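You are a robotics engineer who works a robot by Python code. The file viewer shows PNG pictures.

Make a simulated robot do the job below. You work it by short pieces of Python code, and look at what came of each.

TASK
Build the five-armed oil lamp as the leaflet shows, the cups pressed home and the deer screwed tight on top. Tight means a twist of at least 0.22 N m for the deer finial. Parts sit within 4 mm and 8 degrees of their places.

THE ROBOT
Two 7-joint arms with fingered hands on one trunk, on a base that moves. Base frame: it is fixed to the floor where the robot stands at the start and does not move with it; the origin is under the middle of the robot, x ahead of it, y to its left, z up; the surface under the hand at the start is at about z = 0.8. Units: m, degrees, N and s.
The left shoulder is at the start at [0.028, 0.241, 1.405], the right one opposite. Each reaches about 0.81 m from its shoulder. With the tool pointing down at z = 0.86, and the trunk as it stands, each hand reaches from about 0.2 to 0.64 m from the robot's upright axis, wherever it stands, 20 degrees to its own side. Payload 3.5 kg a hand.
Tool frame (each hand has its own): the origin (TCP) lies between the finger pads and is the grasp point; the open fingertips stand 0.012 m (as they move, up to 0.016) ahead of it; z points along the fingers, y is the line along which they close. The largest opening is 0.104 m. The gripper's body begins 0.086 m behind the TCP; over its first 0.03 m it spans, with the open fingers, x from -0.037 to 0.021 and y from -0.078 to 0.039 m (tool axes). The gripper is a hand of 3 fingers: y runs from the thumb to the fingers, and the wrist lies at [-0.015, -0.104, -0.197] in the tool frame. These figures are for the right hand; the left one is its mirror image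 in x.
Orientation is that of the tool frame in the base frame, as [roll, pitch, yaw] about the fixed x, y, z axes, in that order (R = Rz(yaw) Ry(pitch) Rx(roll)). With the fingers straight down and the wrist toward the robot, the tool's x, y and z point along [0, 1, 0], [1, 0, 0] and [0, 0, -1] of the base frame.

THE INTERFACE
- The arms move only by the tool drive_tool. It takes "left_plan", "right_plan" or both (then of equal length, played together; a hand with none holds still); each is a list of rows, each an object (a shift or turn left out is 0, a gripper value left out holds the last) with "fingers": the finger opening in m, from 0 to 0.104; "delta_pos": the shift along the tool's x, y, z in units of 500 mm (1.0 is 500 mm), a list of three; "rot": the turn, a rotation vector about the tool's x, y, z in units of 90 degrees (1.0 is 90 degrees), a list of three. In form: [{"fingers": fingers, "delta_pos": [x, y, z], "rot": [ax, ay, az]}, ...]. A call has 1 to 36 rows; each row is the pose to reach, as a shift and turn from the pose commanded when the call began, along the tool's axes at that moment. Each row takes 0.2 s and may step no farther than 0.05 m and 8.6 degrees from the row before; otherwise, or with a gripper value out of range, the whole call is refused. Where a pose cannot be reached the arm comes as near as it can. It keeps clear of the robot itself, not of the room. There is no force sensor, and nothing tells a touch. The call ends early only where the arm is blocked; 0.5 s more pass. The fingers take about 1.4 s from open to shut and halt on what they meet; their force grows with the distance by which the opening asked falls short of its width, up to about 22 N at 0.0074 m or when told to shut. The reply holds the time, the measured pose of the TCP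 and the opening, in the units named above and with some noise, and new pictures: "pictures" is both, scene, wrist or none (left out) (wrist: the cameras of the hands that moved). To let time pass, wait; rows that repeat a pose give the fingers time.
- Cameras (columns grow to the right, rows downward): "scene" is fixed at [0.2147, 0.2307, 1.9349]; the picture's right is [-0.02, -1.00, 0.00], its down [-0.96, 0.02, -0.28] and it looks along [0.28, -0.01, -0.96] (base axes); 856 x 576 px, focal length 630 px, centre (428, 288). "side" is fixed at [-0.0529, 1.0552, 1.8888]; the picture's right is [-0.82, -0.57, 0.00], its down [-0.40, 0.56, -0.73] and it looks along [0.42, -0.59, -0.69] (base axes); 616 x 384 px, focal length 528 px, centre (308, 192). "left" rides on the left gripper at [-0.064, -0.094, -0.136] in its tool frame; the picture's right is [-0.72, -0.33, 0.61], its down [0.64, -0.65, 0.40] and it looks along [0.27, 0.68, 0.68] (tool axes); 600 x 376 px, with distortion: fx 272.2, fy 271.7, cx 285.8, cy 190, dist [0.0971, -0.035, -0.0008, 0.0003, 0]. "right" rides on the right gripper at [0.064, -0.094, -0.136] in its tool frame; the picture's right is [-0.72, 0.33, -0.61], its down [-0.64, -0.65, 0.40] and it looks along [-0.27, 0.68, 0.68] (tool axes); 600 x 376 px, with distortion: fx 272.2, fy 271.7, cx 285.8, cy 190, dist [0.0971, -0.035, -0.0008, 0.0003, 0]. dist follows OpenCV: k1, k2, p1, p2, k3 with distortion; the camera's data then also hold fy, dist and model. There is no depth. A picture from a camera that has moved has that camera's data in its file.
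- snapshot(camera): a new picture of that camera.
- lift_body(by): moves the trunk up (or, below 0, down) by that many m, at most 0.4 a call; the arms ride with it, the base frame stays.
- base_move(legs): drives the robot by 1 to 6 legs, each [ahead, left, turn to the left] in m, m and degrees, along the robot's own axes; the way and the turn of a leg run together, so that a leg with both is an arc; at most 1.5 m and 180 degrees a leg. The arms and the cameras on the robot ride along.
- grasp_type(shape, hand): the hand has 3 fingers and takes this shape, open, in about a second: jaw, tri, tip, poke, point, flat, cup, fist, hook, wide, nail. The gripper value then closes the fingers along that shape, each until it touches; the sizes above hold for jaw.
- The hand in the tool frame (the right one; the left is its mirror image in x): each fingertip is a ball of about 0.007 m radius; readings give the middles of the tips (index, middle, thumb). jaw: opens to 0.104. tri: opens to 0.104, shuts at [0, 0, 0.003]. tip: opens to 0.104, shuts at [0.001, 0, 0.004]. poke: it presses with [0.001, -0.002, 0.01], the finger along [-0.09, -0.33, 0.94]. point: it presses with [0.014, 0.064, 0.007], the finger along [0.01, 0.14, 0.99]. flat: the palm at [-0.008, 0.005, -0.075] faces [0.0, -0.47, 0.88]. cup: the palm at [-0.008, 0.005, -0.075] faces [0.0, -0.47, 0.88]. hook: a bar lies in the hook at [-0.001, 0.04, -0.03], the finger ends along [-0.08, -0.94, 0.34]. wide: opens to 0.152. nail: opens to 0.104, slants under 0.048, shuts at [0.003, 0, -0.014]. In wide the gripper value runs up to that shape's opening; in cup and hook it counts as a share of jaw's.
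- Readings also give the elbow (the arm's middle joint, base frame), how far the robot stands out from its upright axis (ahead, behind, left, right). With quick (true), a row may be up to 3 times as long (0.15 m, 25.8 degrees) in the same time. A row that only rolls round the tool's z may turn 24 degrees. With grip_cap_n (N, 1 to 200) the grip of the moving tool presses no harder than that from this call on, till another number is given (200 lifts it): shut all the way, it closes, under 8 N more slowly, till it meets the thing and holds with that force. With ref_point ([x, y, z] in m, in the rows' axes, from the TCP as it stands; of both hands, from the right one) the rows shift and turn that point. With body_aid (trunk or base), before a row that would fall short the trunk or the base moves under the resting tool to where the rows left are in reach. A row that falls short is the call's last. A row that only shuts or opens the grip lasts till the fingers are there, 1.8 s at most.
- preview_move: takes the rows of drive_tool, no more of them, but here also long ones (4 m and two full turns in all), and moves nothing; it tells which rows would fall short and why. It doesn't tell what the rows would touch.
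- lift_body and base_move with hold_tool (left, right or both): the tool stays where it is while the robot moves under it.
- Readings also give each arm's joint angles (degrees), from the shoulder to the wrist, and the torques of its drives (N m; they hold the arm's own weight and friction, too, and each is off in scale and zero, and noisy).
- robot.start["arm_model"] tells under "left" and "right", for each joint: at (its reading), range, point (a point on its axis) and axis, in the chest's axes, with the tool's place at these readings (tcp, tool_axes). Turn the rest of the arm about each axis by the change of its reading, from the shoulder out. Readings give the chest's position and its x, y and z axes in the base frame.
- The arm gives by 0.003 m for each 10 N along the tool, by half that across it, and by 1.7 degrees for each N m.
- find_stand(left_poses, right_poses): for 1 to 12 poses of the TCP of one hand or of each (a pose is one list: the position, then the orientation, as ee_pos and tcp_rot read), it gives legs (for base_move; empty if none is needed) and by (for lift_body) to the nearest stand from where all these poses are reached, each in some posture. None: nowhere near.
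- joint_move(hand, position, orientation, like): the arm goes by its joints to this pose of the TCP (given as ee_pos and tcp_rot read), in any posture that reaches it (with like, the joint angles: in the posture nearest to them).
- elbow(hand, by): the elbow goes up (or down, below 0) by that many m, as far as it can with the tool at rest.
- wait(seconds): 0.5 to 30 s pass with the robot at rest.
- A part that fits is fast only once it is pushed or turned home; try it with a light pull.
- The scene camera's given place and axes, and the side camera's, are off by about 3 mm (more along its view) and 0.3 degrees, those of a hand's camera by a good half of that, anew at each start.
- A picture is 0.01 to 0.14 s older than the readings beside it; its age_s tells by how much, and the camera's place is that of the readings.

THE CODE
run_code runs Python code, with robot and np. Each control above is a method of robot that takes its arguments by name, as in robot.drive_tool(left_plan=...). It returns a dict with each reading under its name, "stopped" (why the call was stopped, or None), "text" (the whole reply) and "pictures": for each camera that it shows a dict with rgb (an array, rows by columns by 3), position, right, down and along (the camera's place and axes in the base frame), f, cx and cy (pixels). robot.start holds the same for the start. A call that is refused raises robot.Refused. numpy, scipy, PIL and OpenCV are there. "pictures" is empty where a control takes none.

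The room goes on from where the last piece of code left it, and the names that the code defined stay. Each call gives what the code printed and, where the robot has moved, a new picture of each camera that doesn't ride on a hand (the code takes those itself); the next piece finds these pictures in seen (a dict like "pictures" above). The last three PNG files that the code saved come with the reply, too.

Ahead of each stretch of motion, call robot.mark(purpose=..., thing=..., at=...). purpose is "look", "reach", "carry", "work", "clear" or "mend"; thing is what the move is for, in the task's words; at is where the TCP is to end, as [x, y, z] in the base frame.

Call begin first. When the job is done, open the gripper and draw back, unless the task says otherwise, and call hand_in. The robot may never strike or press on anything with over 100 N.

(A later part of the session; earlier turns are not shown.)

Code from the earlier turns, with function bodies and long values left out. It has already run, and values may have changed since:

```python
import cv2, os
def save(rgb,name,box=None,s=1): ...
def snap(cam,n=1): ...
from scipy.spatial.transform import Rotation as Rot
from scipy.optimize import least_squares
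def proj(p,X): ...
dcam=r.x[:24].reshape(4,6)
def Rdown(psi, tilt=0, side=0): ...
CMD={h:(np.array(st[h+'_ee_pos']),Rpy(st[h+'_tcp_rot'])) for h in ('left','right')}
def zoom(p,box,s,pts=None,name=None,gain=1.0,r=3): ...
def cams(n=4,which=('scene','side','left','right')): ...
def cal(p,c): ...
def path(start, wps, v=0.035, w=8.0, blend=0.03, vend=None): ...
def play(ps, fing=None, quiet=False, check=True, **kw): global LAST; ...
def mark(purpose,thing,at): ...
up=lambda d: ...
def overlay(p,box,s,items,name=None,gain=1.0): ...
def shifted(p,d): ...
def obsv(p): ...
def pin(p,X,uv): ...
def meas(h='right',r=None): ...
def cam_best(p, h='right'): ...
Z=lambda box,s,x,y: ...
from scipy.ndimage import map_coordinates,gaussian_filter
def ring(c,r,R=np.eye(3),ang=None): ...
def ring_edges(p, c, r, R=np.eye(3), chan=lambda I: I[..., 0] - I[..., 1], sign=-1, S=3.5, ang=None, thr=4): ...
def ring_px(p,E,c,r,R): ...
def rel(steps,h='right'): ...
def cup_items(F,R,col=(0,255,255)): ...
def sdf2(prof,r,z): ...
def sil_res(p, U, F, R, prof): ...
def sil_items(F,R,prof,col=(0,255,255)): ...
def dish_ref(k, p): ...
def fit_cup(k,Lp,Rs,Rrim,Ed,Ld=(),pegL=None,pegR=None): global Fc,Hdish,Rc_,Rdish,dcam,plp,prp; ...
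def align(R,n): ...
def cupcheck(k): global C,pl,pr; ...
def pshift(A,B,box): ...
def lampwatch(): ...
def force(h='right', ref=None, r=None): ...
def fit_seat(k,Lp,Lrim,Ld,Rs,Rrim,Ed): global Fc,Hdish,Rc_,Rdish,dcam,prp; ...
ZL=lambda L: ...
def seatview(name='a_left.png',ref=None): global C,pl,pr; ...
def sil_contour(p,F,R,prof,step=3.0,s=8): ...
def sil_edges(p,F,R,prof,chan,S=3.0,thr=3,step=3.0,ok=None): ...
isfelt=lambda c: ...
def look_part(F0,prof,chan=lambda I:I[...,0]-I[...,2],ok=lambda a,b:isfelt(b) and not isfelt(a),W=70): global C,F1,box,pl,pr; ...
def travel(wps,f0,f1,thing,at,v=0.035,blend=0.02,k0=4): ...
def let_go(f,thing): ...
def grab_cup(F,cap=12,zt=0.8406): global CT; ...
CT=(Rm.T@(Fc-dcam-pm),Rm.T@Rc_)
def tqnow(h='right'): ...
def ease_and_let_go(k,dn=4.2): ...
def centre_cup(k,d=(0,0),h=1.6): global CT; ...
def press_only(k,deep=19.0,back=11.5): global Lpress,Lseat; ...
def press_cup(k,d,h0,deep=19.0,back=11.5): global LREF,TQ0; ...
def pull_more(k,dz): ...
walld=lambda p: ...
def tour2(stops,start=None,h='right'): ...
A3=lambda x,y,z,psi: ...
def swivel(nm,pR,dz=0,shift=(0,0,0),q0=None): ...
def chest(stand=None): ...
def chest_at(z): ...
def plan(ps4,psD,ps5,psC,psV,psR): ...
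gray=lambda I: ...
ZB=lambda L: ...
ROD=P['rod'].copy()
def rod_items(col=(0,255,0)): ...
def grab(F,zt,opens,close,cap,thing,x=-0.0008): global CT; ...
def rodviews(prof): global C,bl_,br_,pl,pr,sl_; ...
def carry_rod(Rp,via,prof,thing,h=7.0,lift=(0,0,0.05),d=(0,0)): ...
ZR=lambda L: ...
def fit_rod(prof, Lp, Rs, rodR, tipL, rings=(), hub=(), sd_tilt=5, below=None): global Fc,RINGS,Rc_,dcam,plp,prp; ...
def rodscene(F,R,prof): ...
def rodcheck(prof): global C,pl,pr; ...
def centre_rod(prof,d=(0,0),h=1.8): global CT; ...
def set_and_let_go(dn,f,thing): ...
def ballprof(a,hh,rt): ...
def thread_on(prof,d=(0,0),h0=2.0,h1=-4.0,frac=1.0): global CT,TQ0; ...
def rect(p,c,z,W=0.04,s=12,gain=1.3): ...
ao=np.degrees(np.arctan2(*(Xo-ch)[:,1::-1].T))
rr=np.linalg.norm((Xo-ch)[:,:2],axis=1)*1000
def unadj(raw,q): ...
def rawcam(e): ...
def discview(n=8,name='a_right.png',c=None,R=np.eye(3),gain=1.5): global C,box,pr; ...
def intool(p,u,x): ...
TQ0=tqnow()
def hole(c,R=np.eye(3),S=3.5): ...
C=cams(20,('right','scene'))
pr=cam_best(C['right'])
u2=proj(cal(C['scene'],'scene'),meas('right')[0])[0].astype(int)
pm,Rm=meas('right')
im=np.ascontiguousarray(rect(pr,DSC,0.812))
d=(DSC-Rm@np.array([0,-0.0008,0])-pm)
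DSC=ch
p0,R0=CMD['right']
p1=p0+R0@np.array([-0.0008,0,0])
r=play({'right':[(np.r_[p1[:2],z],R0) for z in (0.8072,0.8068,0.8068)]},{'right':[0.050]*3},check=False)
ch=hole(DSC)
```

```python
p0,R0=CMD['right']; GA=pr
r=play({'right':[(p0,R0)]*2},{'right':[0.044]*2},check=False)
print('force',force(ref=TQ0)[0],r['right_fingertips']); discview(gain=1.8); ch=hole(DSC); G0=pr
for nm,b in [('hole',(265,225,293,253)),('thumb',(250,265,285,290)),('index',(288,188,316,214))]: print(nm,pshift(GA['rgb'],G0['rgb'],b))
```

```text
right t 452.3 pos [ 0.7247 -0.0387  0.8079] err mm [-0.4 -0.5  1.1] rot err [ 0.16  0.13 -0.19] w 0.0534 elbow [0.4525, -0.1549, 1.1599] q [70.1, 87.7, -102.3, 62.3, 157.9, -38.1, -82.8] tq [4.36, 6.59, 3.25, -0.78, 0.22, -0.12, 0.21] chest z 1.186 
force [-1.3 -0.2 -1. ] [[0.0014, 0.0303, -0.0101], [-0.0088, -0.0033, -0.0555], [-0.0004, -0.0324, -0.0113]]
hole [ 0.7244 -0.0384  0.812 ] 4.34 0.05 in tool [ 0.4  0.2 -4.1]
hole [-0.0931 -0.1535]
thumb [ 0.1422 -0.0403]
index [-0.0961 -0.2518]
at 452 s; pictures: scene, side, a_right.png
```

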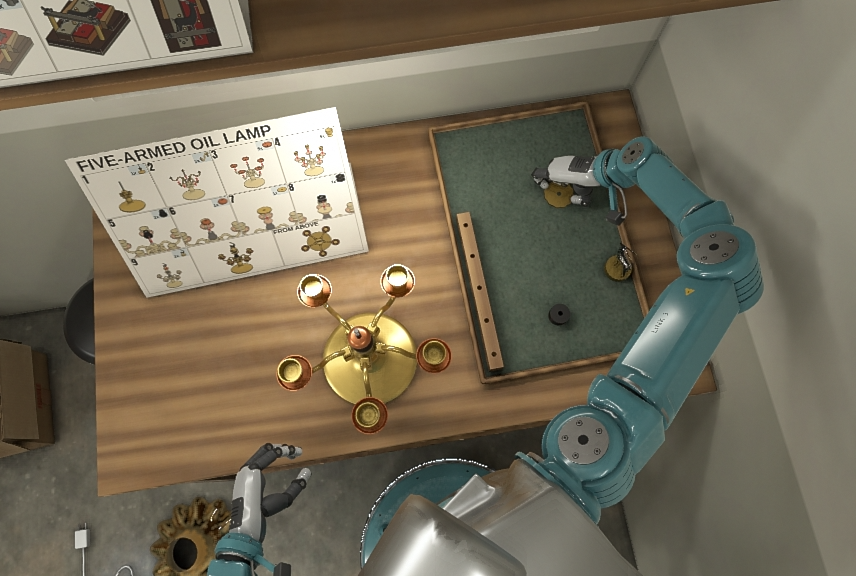

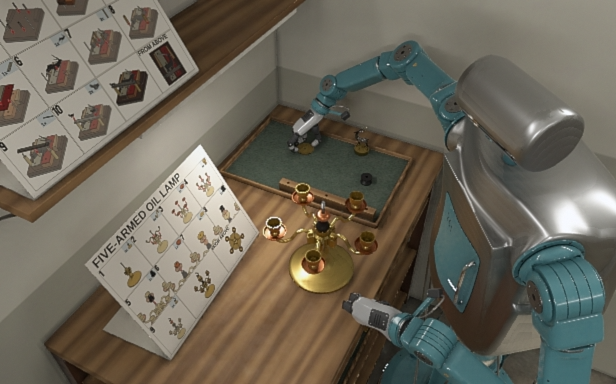

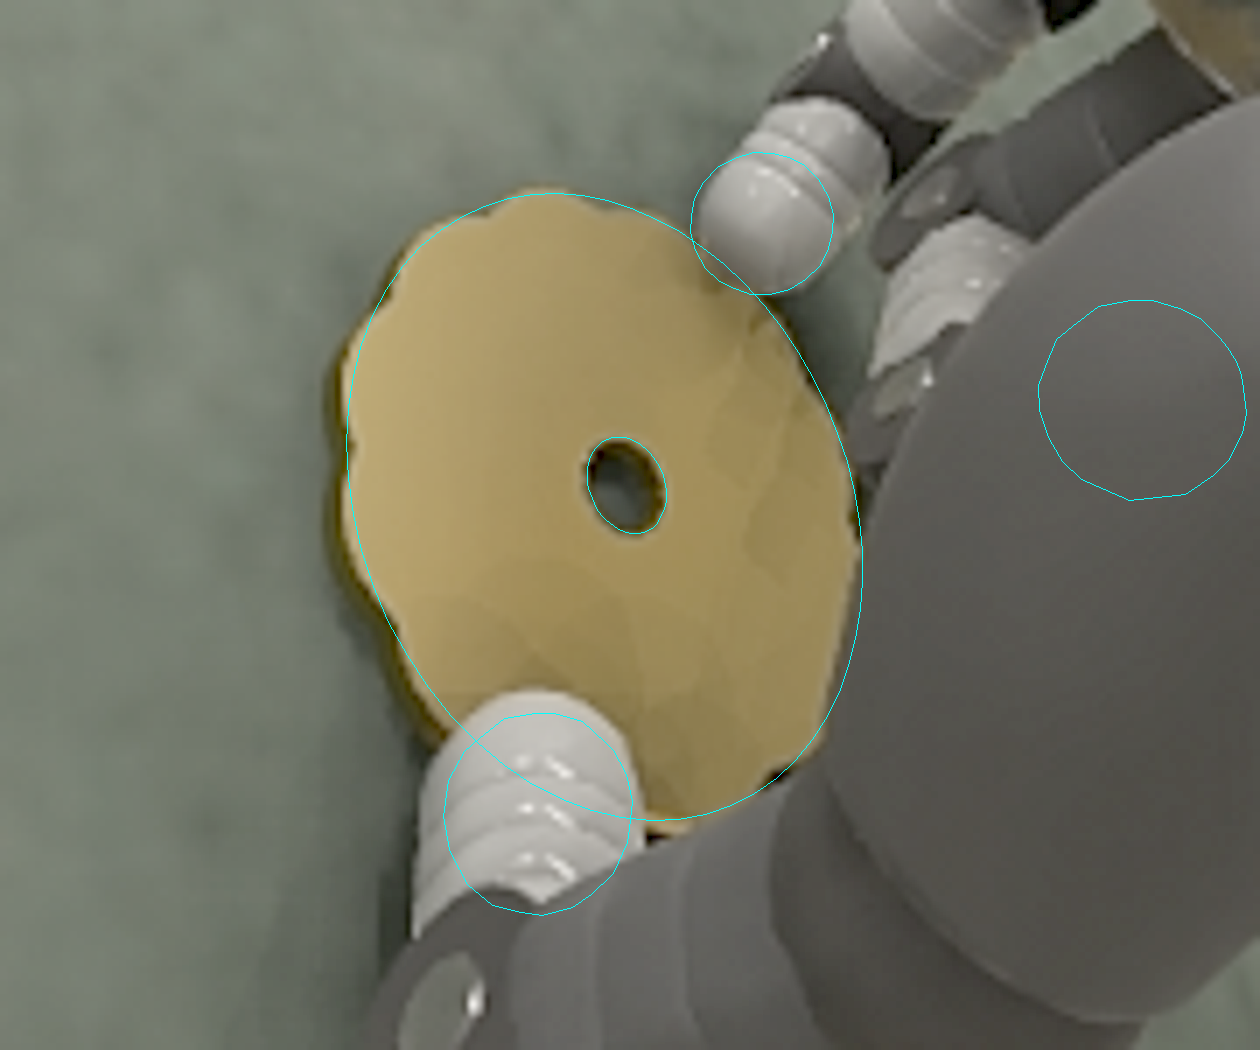

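```python
mark('mend','brass scalloped disc',np.r_[DSC[:2],0.815])
def dstep(dz,f=None):
    global G0,pr
    r=play({'right':rel([(0,0,dz)]*2)},{} if f is None else {'right':[f]*2},check=False,quiet=True); pm,Rm=meas('right'); T=np.array(r['right_fingertips'])
    pr=cam_best(snap('right',6))
    print('z %.4f cmd %.4f w %.4f dist %.1f tipz %.4f %.4f'%(pm[2],CMD['right'][0][2],r['right_width'],(T[0,1]-T[2,1])*1000,pm[2]-T[0,2],pm[2]-T[2,2]),{nm:pshift(G0['rgb'],pr['rgb'],b).round(2).tolist() for nm,b in [('hole',(265,225,293,253)),('thumb',(250,265,285,290)),('index',(288,188,316,214)),('felt',(150,100,230,180))]})
dstep(1.5); dstep(0.8); dstep(0.7)
discview(gain=1.8)
```

```text
z 0.8084 cmd 0.8083 w 0.0537 dist 63.5 tipz 0.8182 0.8197 {'hole': [-0.12, 0.06], 'thumb': [-0.25, -0.36], 'index': [0.2, 0.52], 'felt': [0.16, 0.63]}
z 0.8092 cmd 0.8091 w 0.0538 dist 63.5 tipz 0.8190 0.8205 {'hole': [0.2, -0.01], 'thumb': [0.03, -0.71], 'index': [0.5, 0.67], 'felt': [-0.43, 0.61]}
z 0.8092 cmd 0.8098 w 0.0538 dist 63.5 tipz 0.8190 0.8205 {'hole': [0.14, 0.14], 'thumb': [0.0, -0.71], 'index': [0.51, 0.68], 'felt': [-2.71, 0.64]}
at 454 s; pictures: scene, side, a_right.png
```

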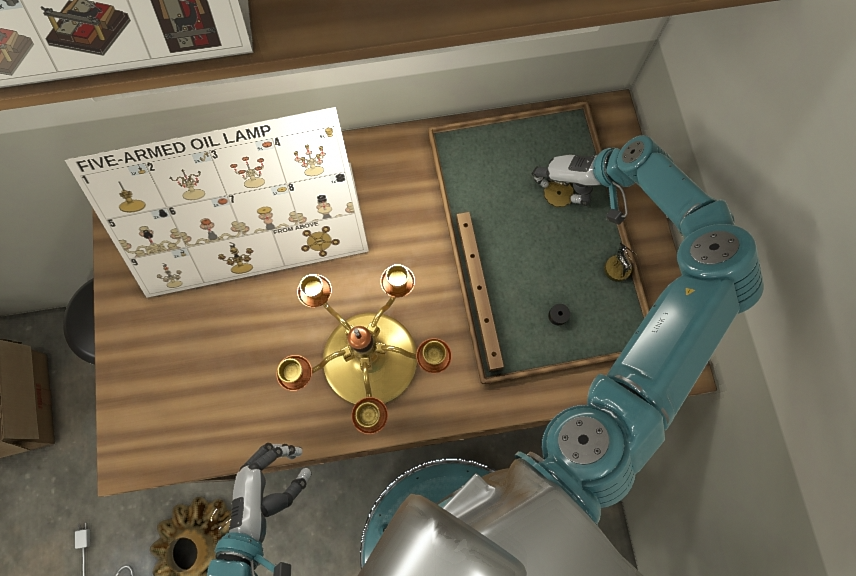

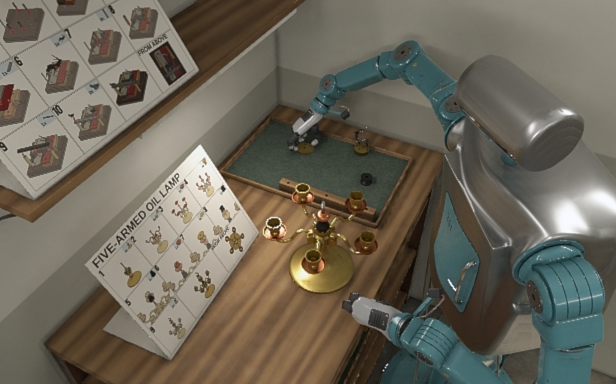

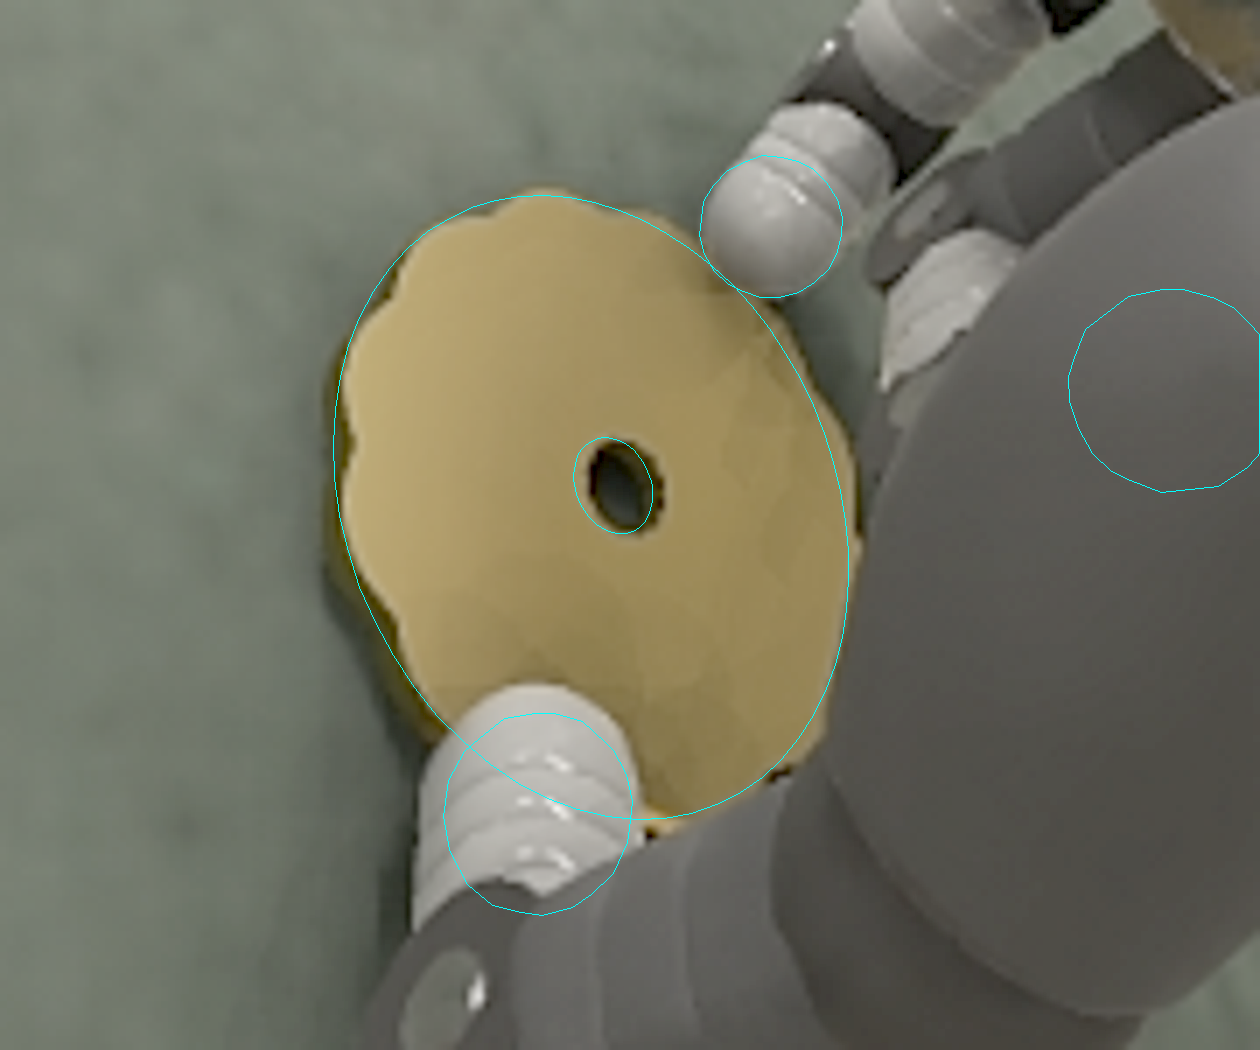

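```python
ph=((ao+0.3)%30); good=~((ao>-108)&(ao<-60)); xs_=np.abs(np.sin(np.radians(6*(ao+0.0))))
for pw in (0.7,1.0):
    A_=np.c_[np.ones(good.sum()),xs_[good]**pw]; cf=np.linalg.lstsq(A_,rr[good],rcond=None)[0]; print(pw,cf,np.std(A_@cf-rr[good]))
rdisc=lambda t:(cf[0]+cf[1]*np.abs(np.sin(np.radians(6*t))))/1000
TH=np.arange(0,360,2.0)
def disc_pts(c,R,t=TH,dz=0): return c+(np.c_[rdisc(t)*np.cos(np.radians(t)),rdisc(t)*np.sin(np.radians(t)),np.full(len(t),dz)])@R.T
def edges_along(p,U,N,chan,S,thr,sign=-1):
    I=gaussian_filter(chan(p['rgb'].astype(float)),0.5); s=np.arange(-S,S+.01,0.1); out=[]
    for k,(u,n) in enumerate(zip(U,N)):
        q=u+s[:,None]*n-0.5; v=map_coordinates(I,[q[:,1],q[:,0]],order=3,mode='nearest'); g=sign*np.gradient(v,0.1); i=g.argmax()
        if 1<i<len(s)-2 and g[i]>thr: out.append((k,u+s[i]*n))
    return out
def fit_disc(p,c,R,skip=lambda tt:False,Ss=(4,2.5,1.8,1.5),name='a_right.png',chan=lambda I:I[...,0]-0.8*I[...,2],ok=None,prior=None):
    pm,Rm=meas('right')
    for S in Ss:
        X=disc_pts(c,R); U=proj(p,X); T=proj(p,disc_pts(c,R,TH+0.7))-proj(p,disc_pts(c,R,TH-0.7)); T/=np.linalg.norm(T,axis=1)[:,None]; N=np.c_[T[:,1],-T[:,0]]; N*=np.sign((N*(U-proj(p,c)[0])).sum(1))[:,None]
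        tt=np.degrees(np.arctan2(*(((X-c)@Rm)[:,1::-1].T)))%360
        Ed=[(k,u) for k,u in edges_along(p,U,N,lambda I:I[...,0],S,5) if not skip(tt[k]) and (ok is None or ok(p,u,N[k]))]; K=np.array([k for k,_ in Ed]); UE=np.array([u for _,u in Ed])
        Eh=ring_edges(p,c,0.00437,R,chan=lambda I:I[...,0],sign=1,S=min(S,2.5),ang=np.arange(0,360,15.))
        un=lambda x:(c+x[:3]/1000,R@Rot.from_rotvec(np.radians(x[3:6])).as_matrix())
        def f(x):
            cc,RR=un(x); o=[((proj(p,disc_pts(cc,RR,TH[K]))-UE)*N[K]).sum(1)/0.25,x[:3]/5,x[3:]/15]
            if len(Eh)>5: o.append(ring_px(p,Eh,cc,0.00437,RR)/0.25)
            if prior: o.append(prior(cc,RR))
            return np.concatenate(o)
        s=least_squares(f,np.zeros(6),loss='soft_l1',jac=lambda x:np.array([(f(x+0.05*e)-f(x-0.05*e))/0.1 for e in np.eye(6)]).T,max_nfev=10); c,R=un(s.x)
    n=Rm.T@R[:,2]; print('disc top',c.round(4),'in tool',(Rm.T@(c-pm)*1000).round(1),'normal toward tool x,y deg',np.degrees(np.arcsin(n[:2])).round(1),'world',np.degrees(np.arcsin(R[:2,2])).round(1),'n',len(K),len(Eh),'res',np.median(np.abs(s.fun)).round(2))
    if name:
        bx=(190,170,370,320); im=zoom(p,bx,7,gain=1.6)
        for X in (disc_pts(c,R),ring(c,0.00437,R)): cv2.polylines(im,[np.round((proj(p,X)-bx[:2])*7).astype(np.int32)],True,(0,255,255),1)
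        for u in list(UE)+list(Eh): cv2.circle(im,tuple(((u-bx[:2])*7).astype(int).tolist()),2,(255,0,255),-1)
        save(im,name)
    return c,R
skipT=lambda t:(225<t<300) or (75<t<112) or (135<t<225)
cA,RA=fit_disc(G0,DSC,np.eye(3),skipT,name=None)
cD,RD=fit_disc(pr,DSC+up(0.001),np.eye(3),skipT)
```

```text
0.7 [26.8976  1.7679] 0.15214148423045346
1.0 [27.1359  1.5828] 0.13466387495287055
disc top [ 0.7246 -0.0382  0.8117] in tool [ 0.9  0.4 -2.5] normal toward tool x,y deg [0.1 0.1] world [ 0.1 -0. ] n 78 24 res 0.38
disc top [ 0.7255 -0.0383  0.8127] in tool [ 0.1  0.8 -3.5] normal toward tool x,y deg [ 0.8 -0.1] world [-0.6  0.1] n 80 24 res 0.39
at 454 s; pictures: a_right.png
```

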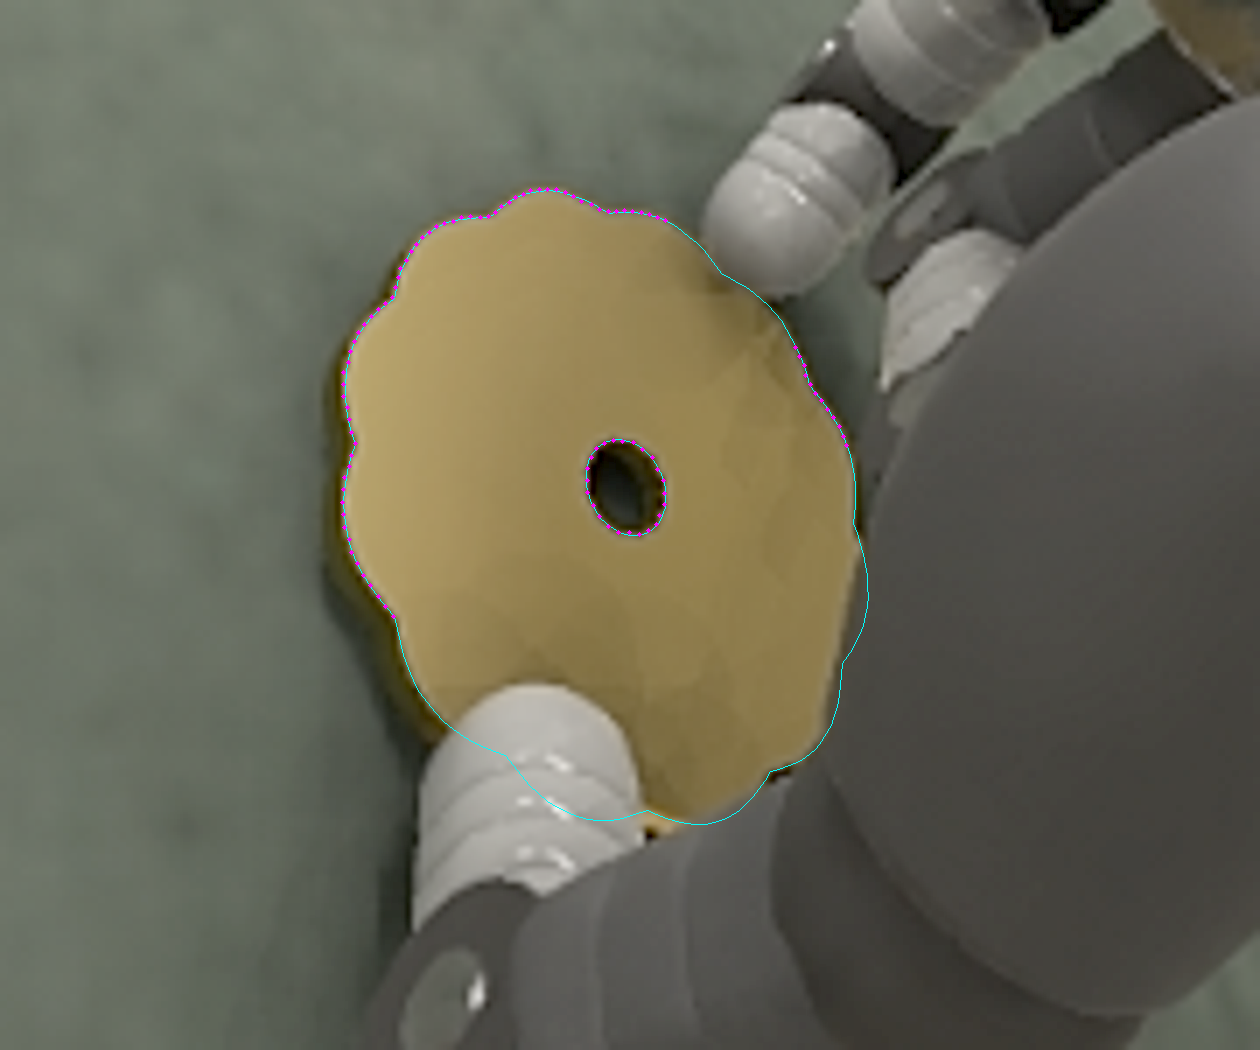

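```python
mark('carry','brass scalloped disc',(0.414,0.3275,1.0))
def heldfit(name=None,**kw):
    global cD,RD,CT,pr
    pr=cam_best(snap('right',6)); pm,Rm=meas('right'); cD,RD=fit_disc(pr,pm+Rm@CT[0],Rm@CT[1],skipT,name=name,**kw); CT=(Rm.T@(cD-pm),Rm.T@RD)
pm,Rm=meas('right'); CT=(Rm.T@(cD-pm),Rm.T@RD)
r=play({'right':rel([(0,0,1.5),(0,0,3),(0,0,4.5),(0,0,6)])},check=False); print(r['right_fingertips']); heldfit()
r=robot.wait(seconds=2); LAST=r; print(r['right_width'],r['right_fingertips']); heldfit('a_right.png')
```

```text
right t 455.1 pos [ 0.7261 -0.0402  0.8163] err mm [ 1.1 -2.   0.5] rot err [ 0.18  0.08 -0.18] w 0.0538 elbow [0.4501, -0.1584, 1.1634] q [71.0, 88.5, -101.5, 63.0, 155.5, -38.8, -80.8] tq [5.4, 7.99, 4.28, -0.96, 0.44, -0.05, 0.2] chest z 1.186 
[[0.0002, 0.0311, -0.0098], [-0.0088, -0.0036, -0.0583], [-0.0004, -0.0324, -0.0113]]
disc top [ 0.7264 -0.0395  0.8198] in tool [ 0.1  0.7 -3.6] normal toward tool x,y deg [0.9 0. ] world [-0.7  0.3] n 80 22 res 0.4
0.0538 [[0.0002, 0.0313, -0.009], [-0.0093, -0.0021, -0.0586], [-0.0004, -0.0324, -0.0113]]
disc top [ 0.7269 -0.0394  0.8194] in tool [-0.5  1.1 -3.2] normal toward tool x,y deg [1.5 0.5] world [-1.  1.] n 78 22 res 0.37
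at 457 s; pictures: scene, side, a_right.png
```

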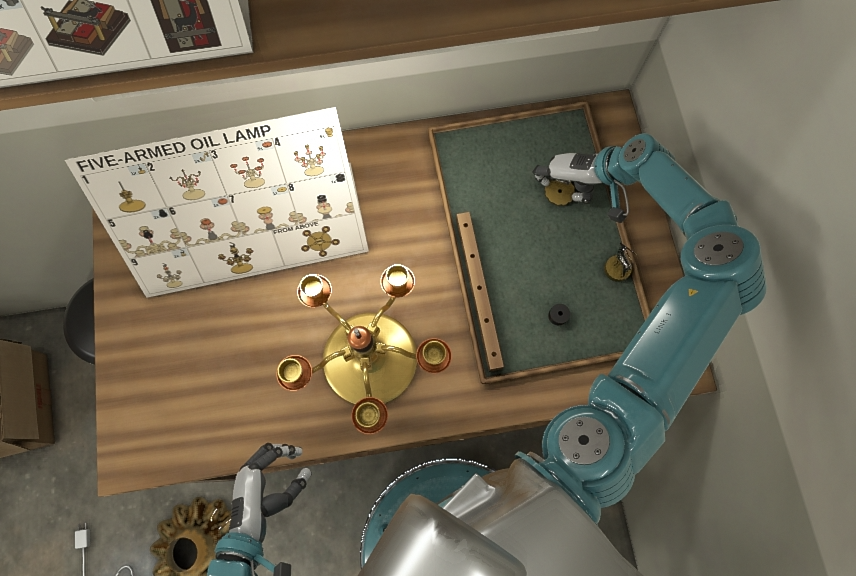

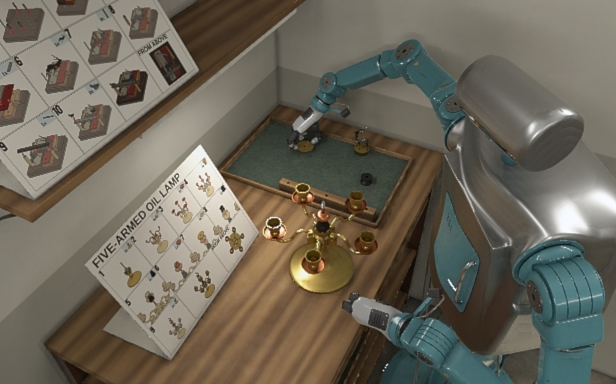

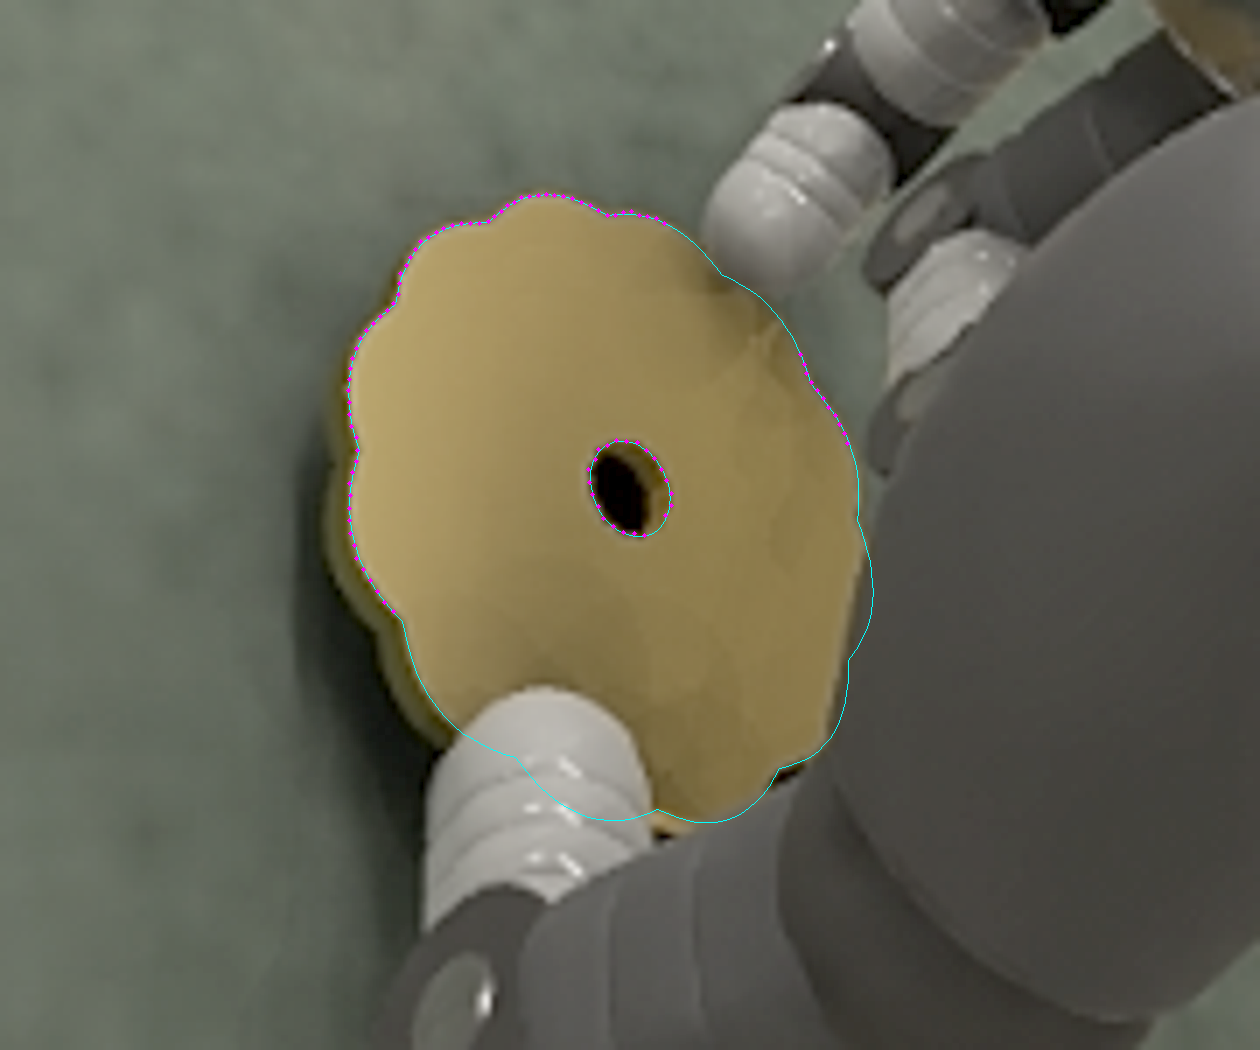

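```python
GB=pr
for i in range(2):
    r=robot.wait(seconds=1.5); LAST=r; print(r['right_width'],r['right_fingertips']); heldfit('a_right.png')
    print({nm:pshift(GB['rgb'],pr['rgb'],b).round(2).tolist() for nm,b in [('hole',(265,225,293,253)),('thumb',(250,265,285,290)),('index',(288,188,316,214)),('left edge',(232,200,262,250))]})
```

```text
0.0538 [[0.0002, 0.0313, -0.009], [-0.0093, -0.0021, -0.0586], [-0.0004, -0.0324, -0.0113]]
disc top [ 0.7269 -0.0394  0.8194] in tool [-0.5  1.1 -3.3] normal toward tool x,y deg [1.5 0.5] world [-1.  1.] n 78 22 res 0.36
{'hole': [0.01, 0.01], 'thumb': [0.04, -0.02], 'index': [-0.03, 0.05], 'left edge': [0.03, 0.0]}
0.0538 [[0.0002, 0.0313, -0.009], [-0.0093, -0.0021, -0.0586], [-0.0004, -0.0324, -0.0113]]
disc top [ 0.7269 -0.0394  0.8195] in tool [-0.4  1.1 -3.3] normal toward tool x,y deg [1.5 0.5] world [-1.  1.] n 78 22 res 0.36
{'hole': [-0.01, 0.02], 'thumb': [0.04, -0.01], 'index': [-0.03, 0.04], 'left edge': [0.02, -0.0]}
at 460 s; pictures: scene, side, a_right.png
```

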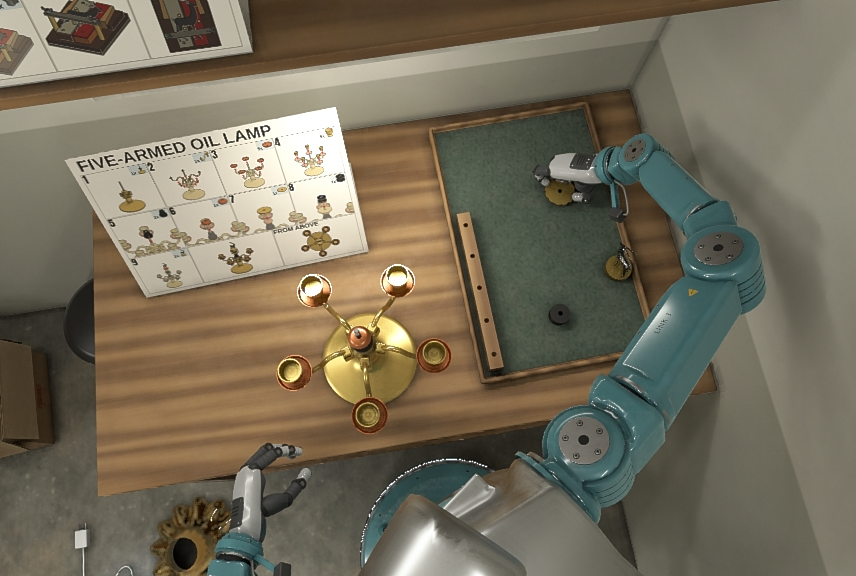

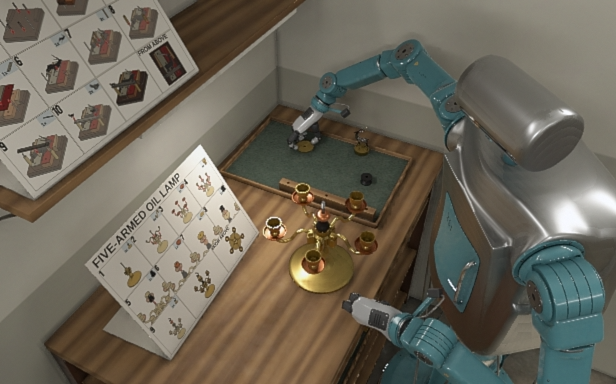

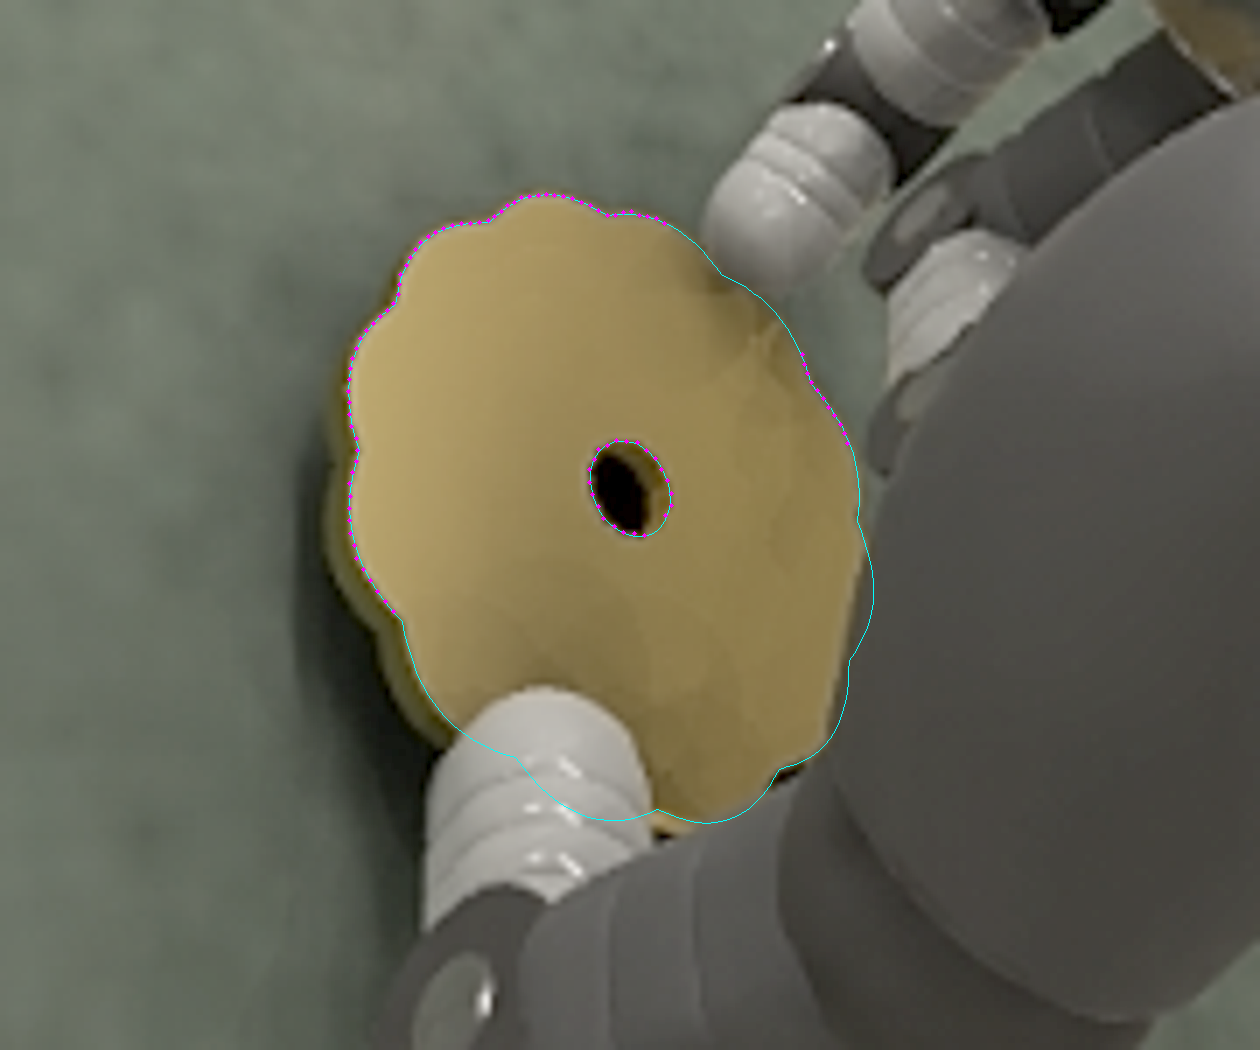

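```python
print(dcam*1000)
TD=0.004; Rp=Rdown(110); p0,R0=CMD['right']
at=lambda hh,d=(-1.7,-6.7):(ROD+np.array([d[0],d[1],hh])/1000+up(TD)-Rp@CT[0]-dcam,Rp)
wps=[(p0+up(0.06),R0),A3(0.58,0.16,1.05,85),at(30),at(6)]
tour2([('rod',wps)])
ps=path(CMD['right'],wps,v=0.026,w=6,blend=0.024)
print(len(ps),[round(float(np.linalg.norm(a_[0]-b_[0])*1000),1) for a_,b_ in zip([CMD['right']]+ps[:-1],ps)])
if ps[-2][0][2]-ps[-1][0][2]>0.006: ps=ps[:-1]+[at(8.5),ps[-1]]
mark('carry','brass scalloped disc',ps[-1][0]); r=play({'right':ps}); print(r['right_fingertips'])
C=cams(10); pr=cam_best(C['right']); pl=obsv(C['left']); pm,Rm=meas('right')
br_=(190,170,370,320); overlay(shifted(pr,dcam),br_,7,[((0,255,255),[ring(pm+dcam+Rm@CT[0],0.00437,Rm@CT[1])],1)]+rod_items(),'a_right.png',gain=1.6)
bl_=(385,0,495,56); sl_=14; overlay(pl,bl_,sl_,rod_items(),'a_left.png',gain=1.5)
```

```text
[ 2.3194 -0.4486 -1.3575]
  rod    maxerr 0.2 marg 12 wall: elbow 0.086 wrist 0.108 [ 88.  63. -65. 128.  97. -68.  -2.] elbow [ 0.52 -0.04  1.17] 20
26 [7.2, 20.5, 24.1, 23.2, 25.9, 25.3, 25.3, 26.0, 26.0, 25.3, 25.3, 26.0, 26.0, 25.3, 24.6, 25.2, 26.0, 25.3, 25.3, 26.0, 26.0, 25.3, 25.3, 21.9, 14.7, 6.9]
right t 465.9 pos [0.4107 0.3197 1.0467] err mm [ 0.8 -0.3  1. ] rot err [ 0.43  0.04 -0.14] w 0.0538 elbow [0.5175, -0.0371, 1.1633] q [87.0, 63.0, -63.8, 128.4, 97.2, -68.5, -1.9] tq [9.24, 0.62, 4.94, 0.3, 0.13, 0.78, 0.22] chest z 1.186 
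[[0.0002, 0.0313, -0.009], [-0.0093, -0.0021, -0.0586], [-0.0007, -0.0323, -0.0105]]
at 466 s; pictures: scene, side, a_right.png, a_left.png
```

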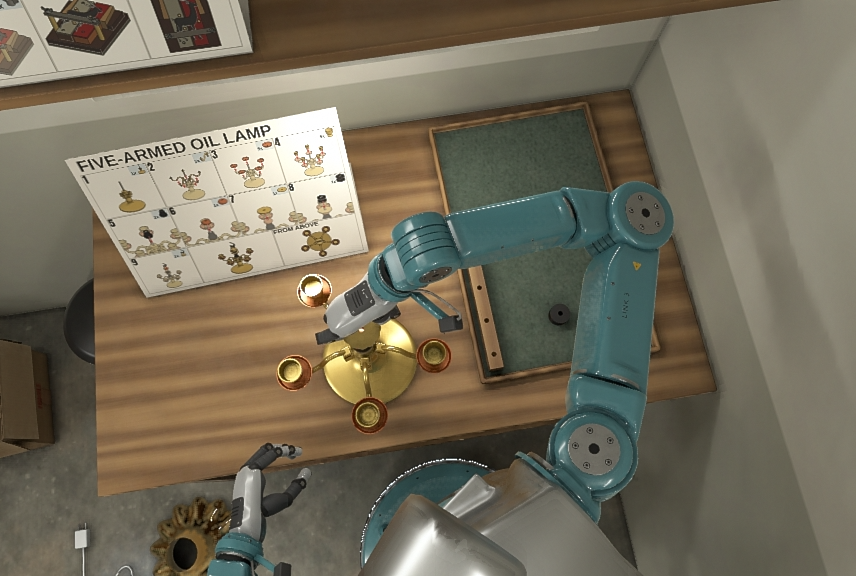

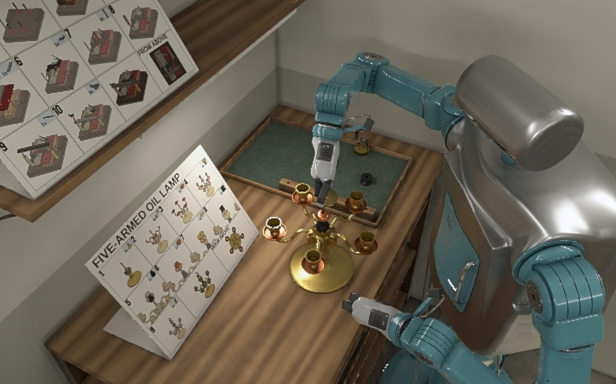

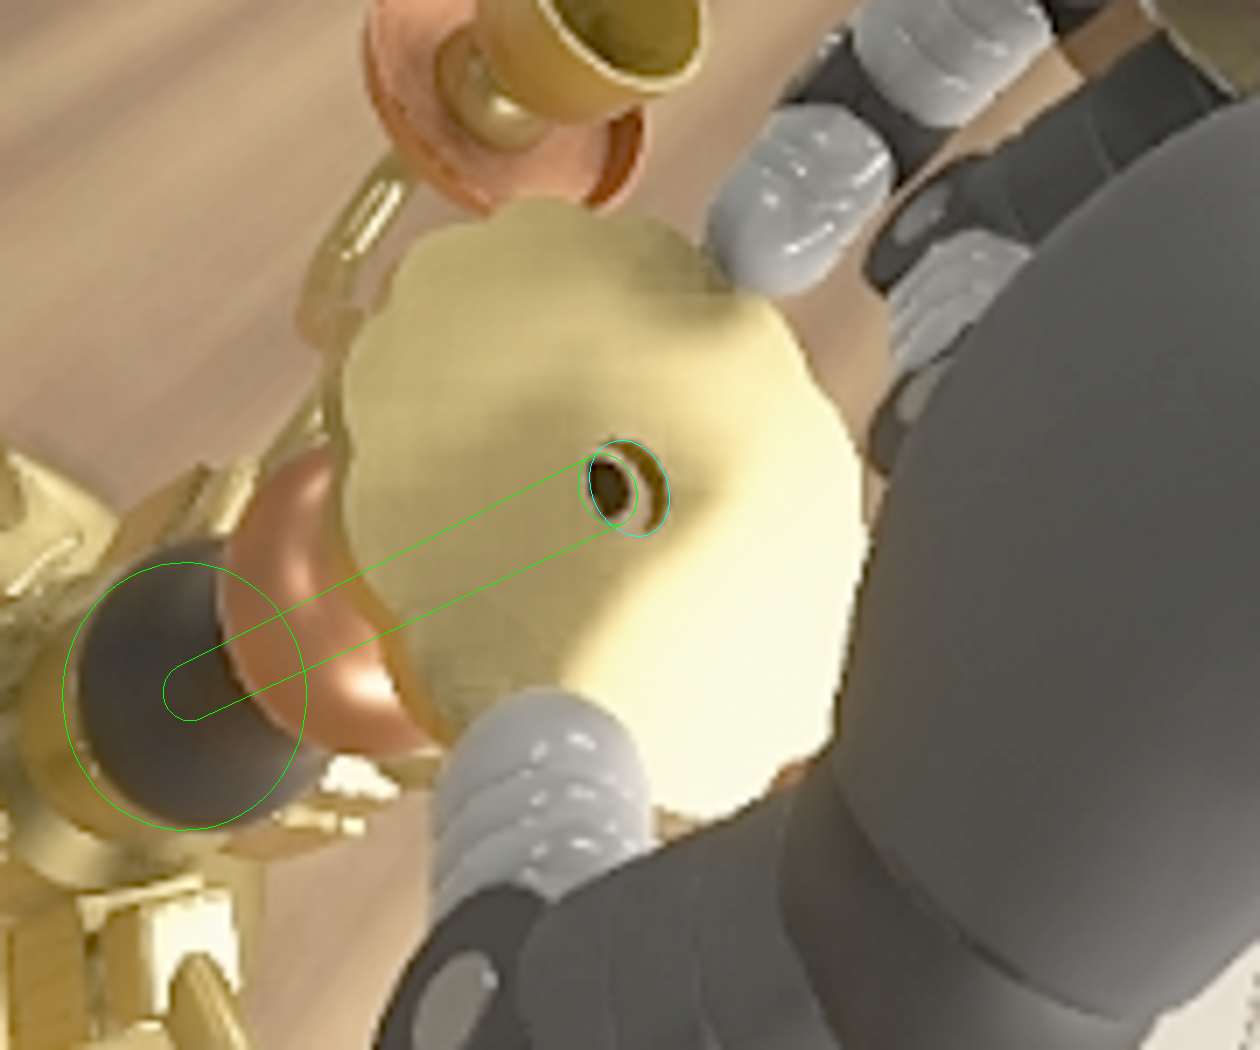

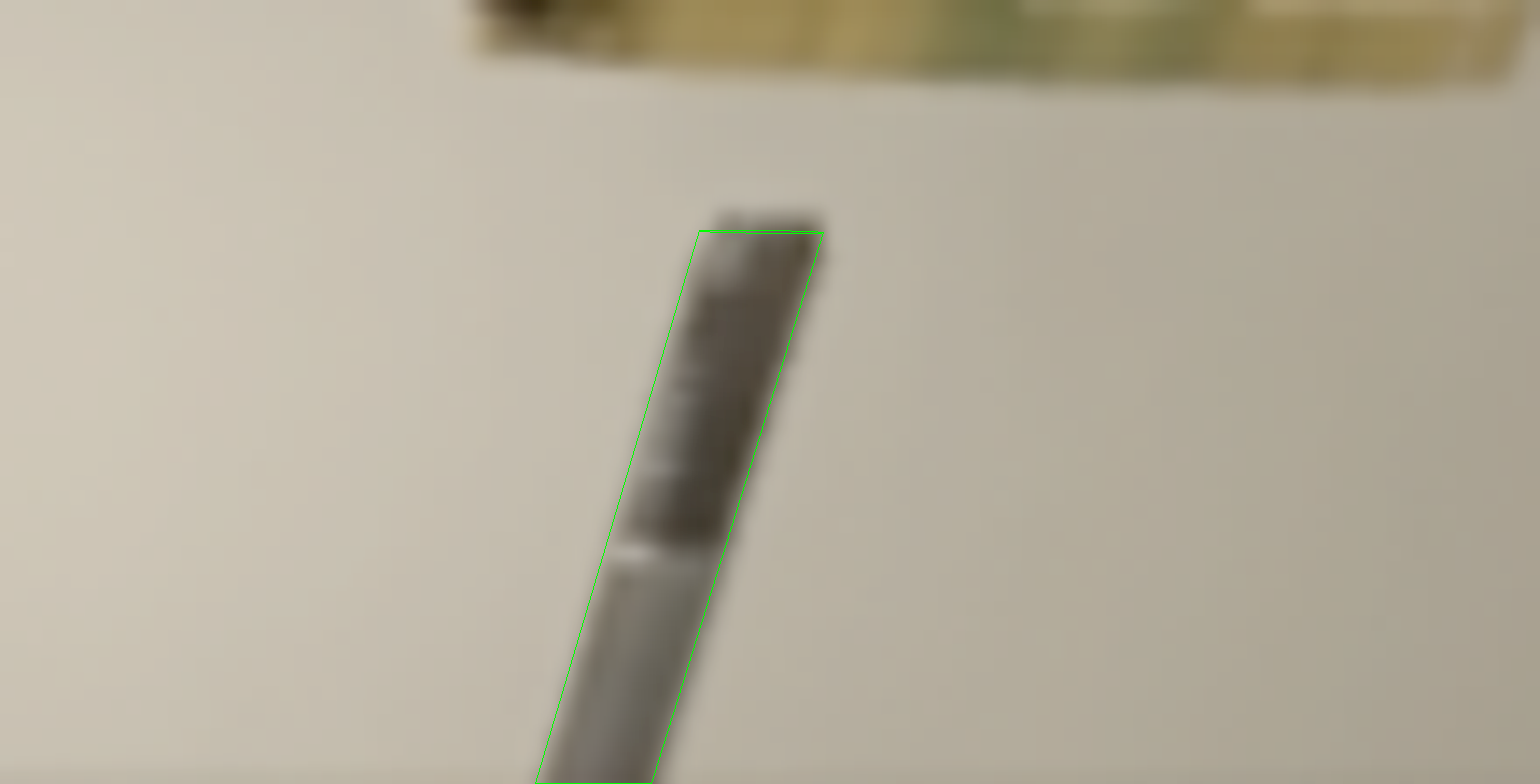

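```python
plp=pin(pl,ROD,Z(bl_,sl_,768,214))
def disc_items(c,R): return [((0,255,255),[np.vstack([disc_pts(c,R),disc_pts(c,R,dz=-TD)]),ring(c-R[:,2]*TD,0.00437,R)],2)]
def disccheck():
    global C,pr,pl,cw,Rw
    C=cams(10); pr=cam_best(C['right']); pl=obsv(C['left']); pm,Rm=meas('right'); cw=pm+dcam+Rm@CT[0]; Rw=Rm@CT[1]; q=dict(plp); q['rgb']=pl['rgb']
    ri=[((0,255,0),[ring(ROD,0.0028)],1)]
    overlay(shifted(pr,dcam),(255,215,305,262),20,[((0,255,255),[ring(cw,0.00437,Rw),ring(cw-Rw[:,2]*TD,0.00437,Rw)],2)]+ri,'a_right.png',gain=1.3)
    overlay(q,(385,0,505,56),13,disc_items(cw,Rw)+rod_items(),'a_left.png',gain=1.5)
    print('bottom - tip',((cw-Rw[:,2]*TD-ROD)*1000).round(1),'tilt',np.degrees(Rw[:2,2]).round(1),'px/mm right',[((proj(pr,ROD+e/1000)[0]-proj(pr,ROD)[0])*20).round(1).tolist() for e in np.eye(3)],'left',[((proj(pl,ROD+e/1000)[0]-proj(pl,ROD)[0])*13).round(1).tolist() for e in np.eye(3)])
disccheck(); lampwatch()
```

```text
bottom - tip [-0.7 -7.   7. ] tilt [-1.6 -0.5] px/mm right [[16.8, 24.5], [17.0, -16.0], [17.7, -8.3]] left [[-4.6, -0.3], [-15.7, -0.1], [5.5, -18.0]]
lamp px {'leaflet': [-0.02, 0.08], 'hub': [-0.04, -0.07], 'baseR': [-0.06, 0.08], 'baseL': [0.09, 0.07], 'cupE': [0.04, -0.06]}
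at 466 s; pictures: a_right.png, a_left.png
```

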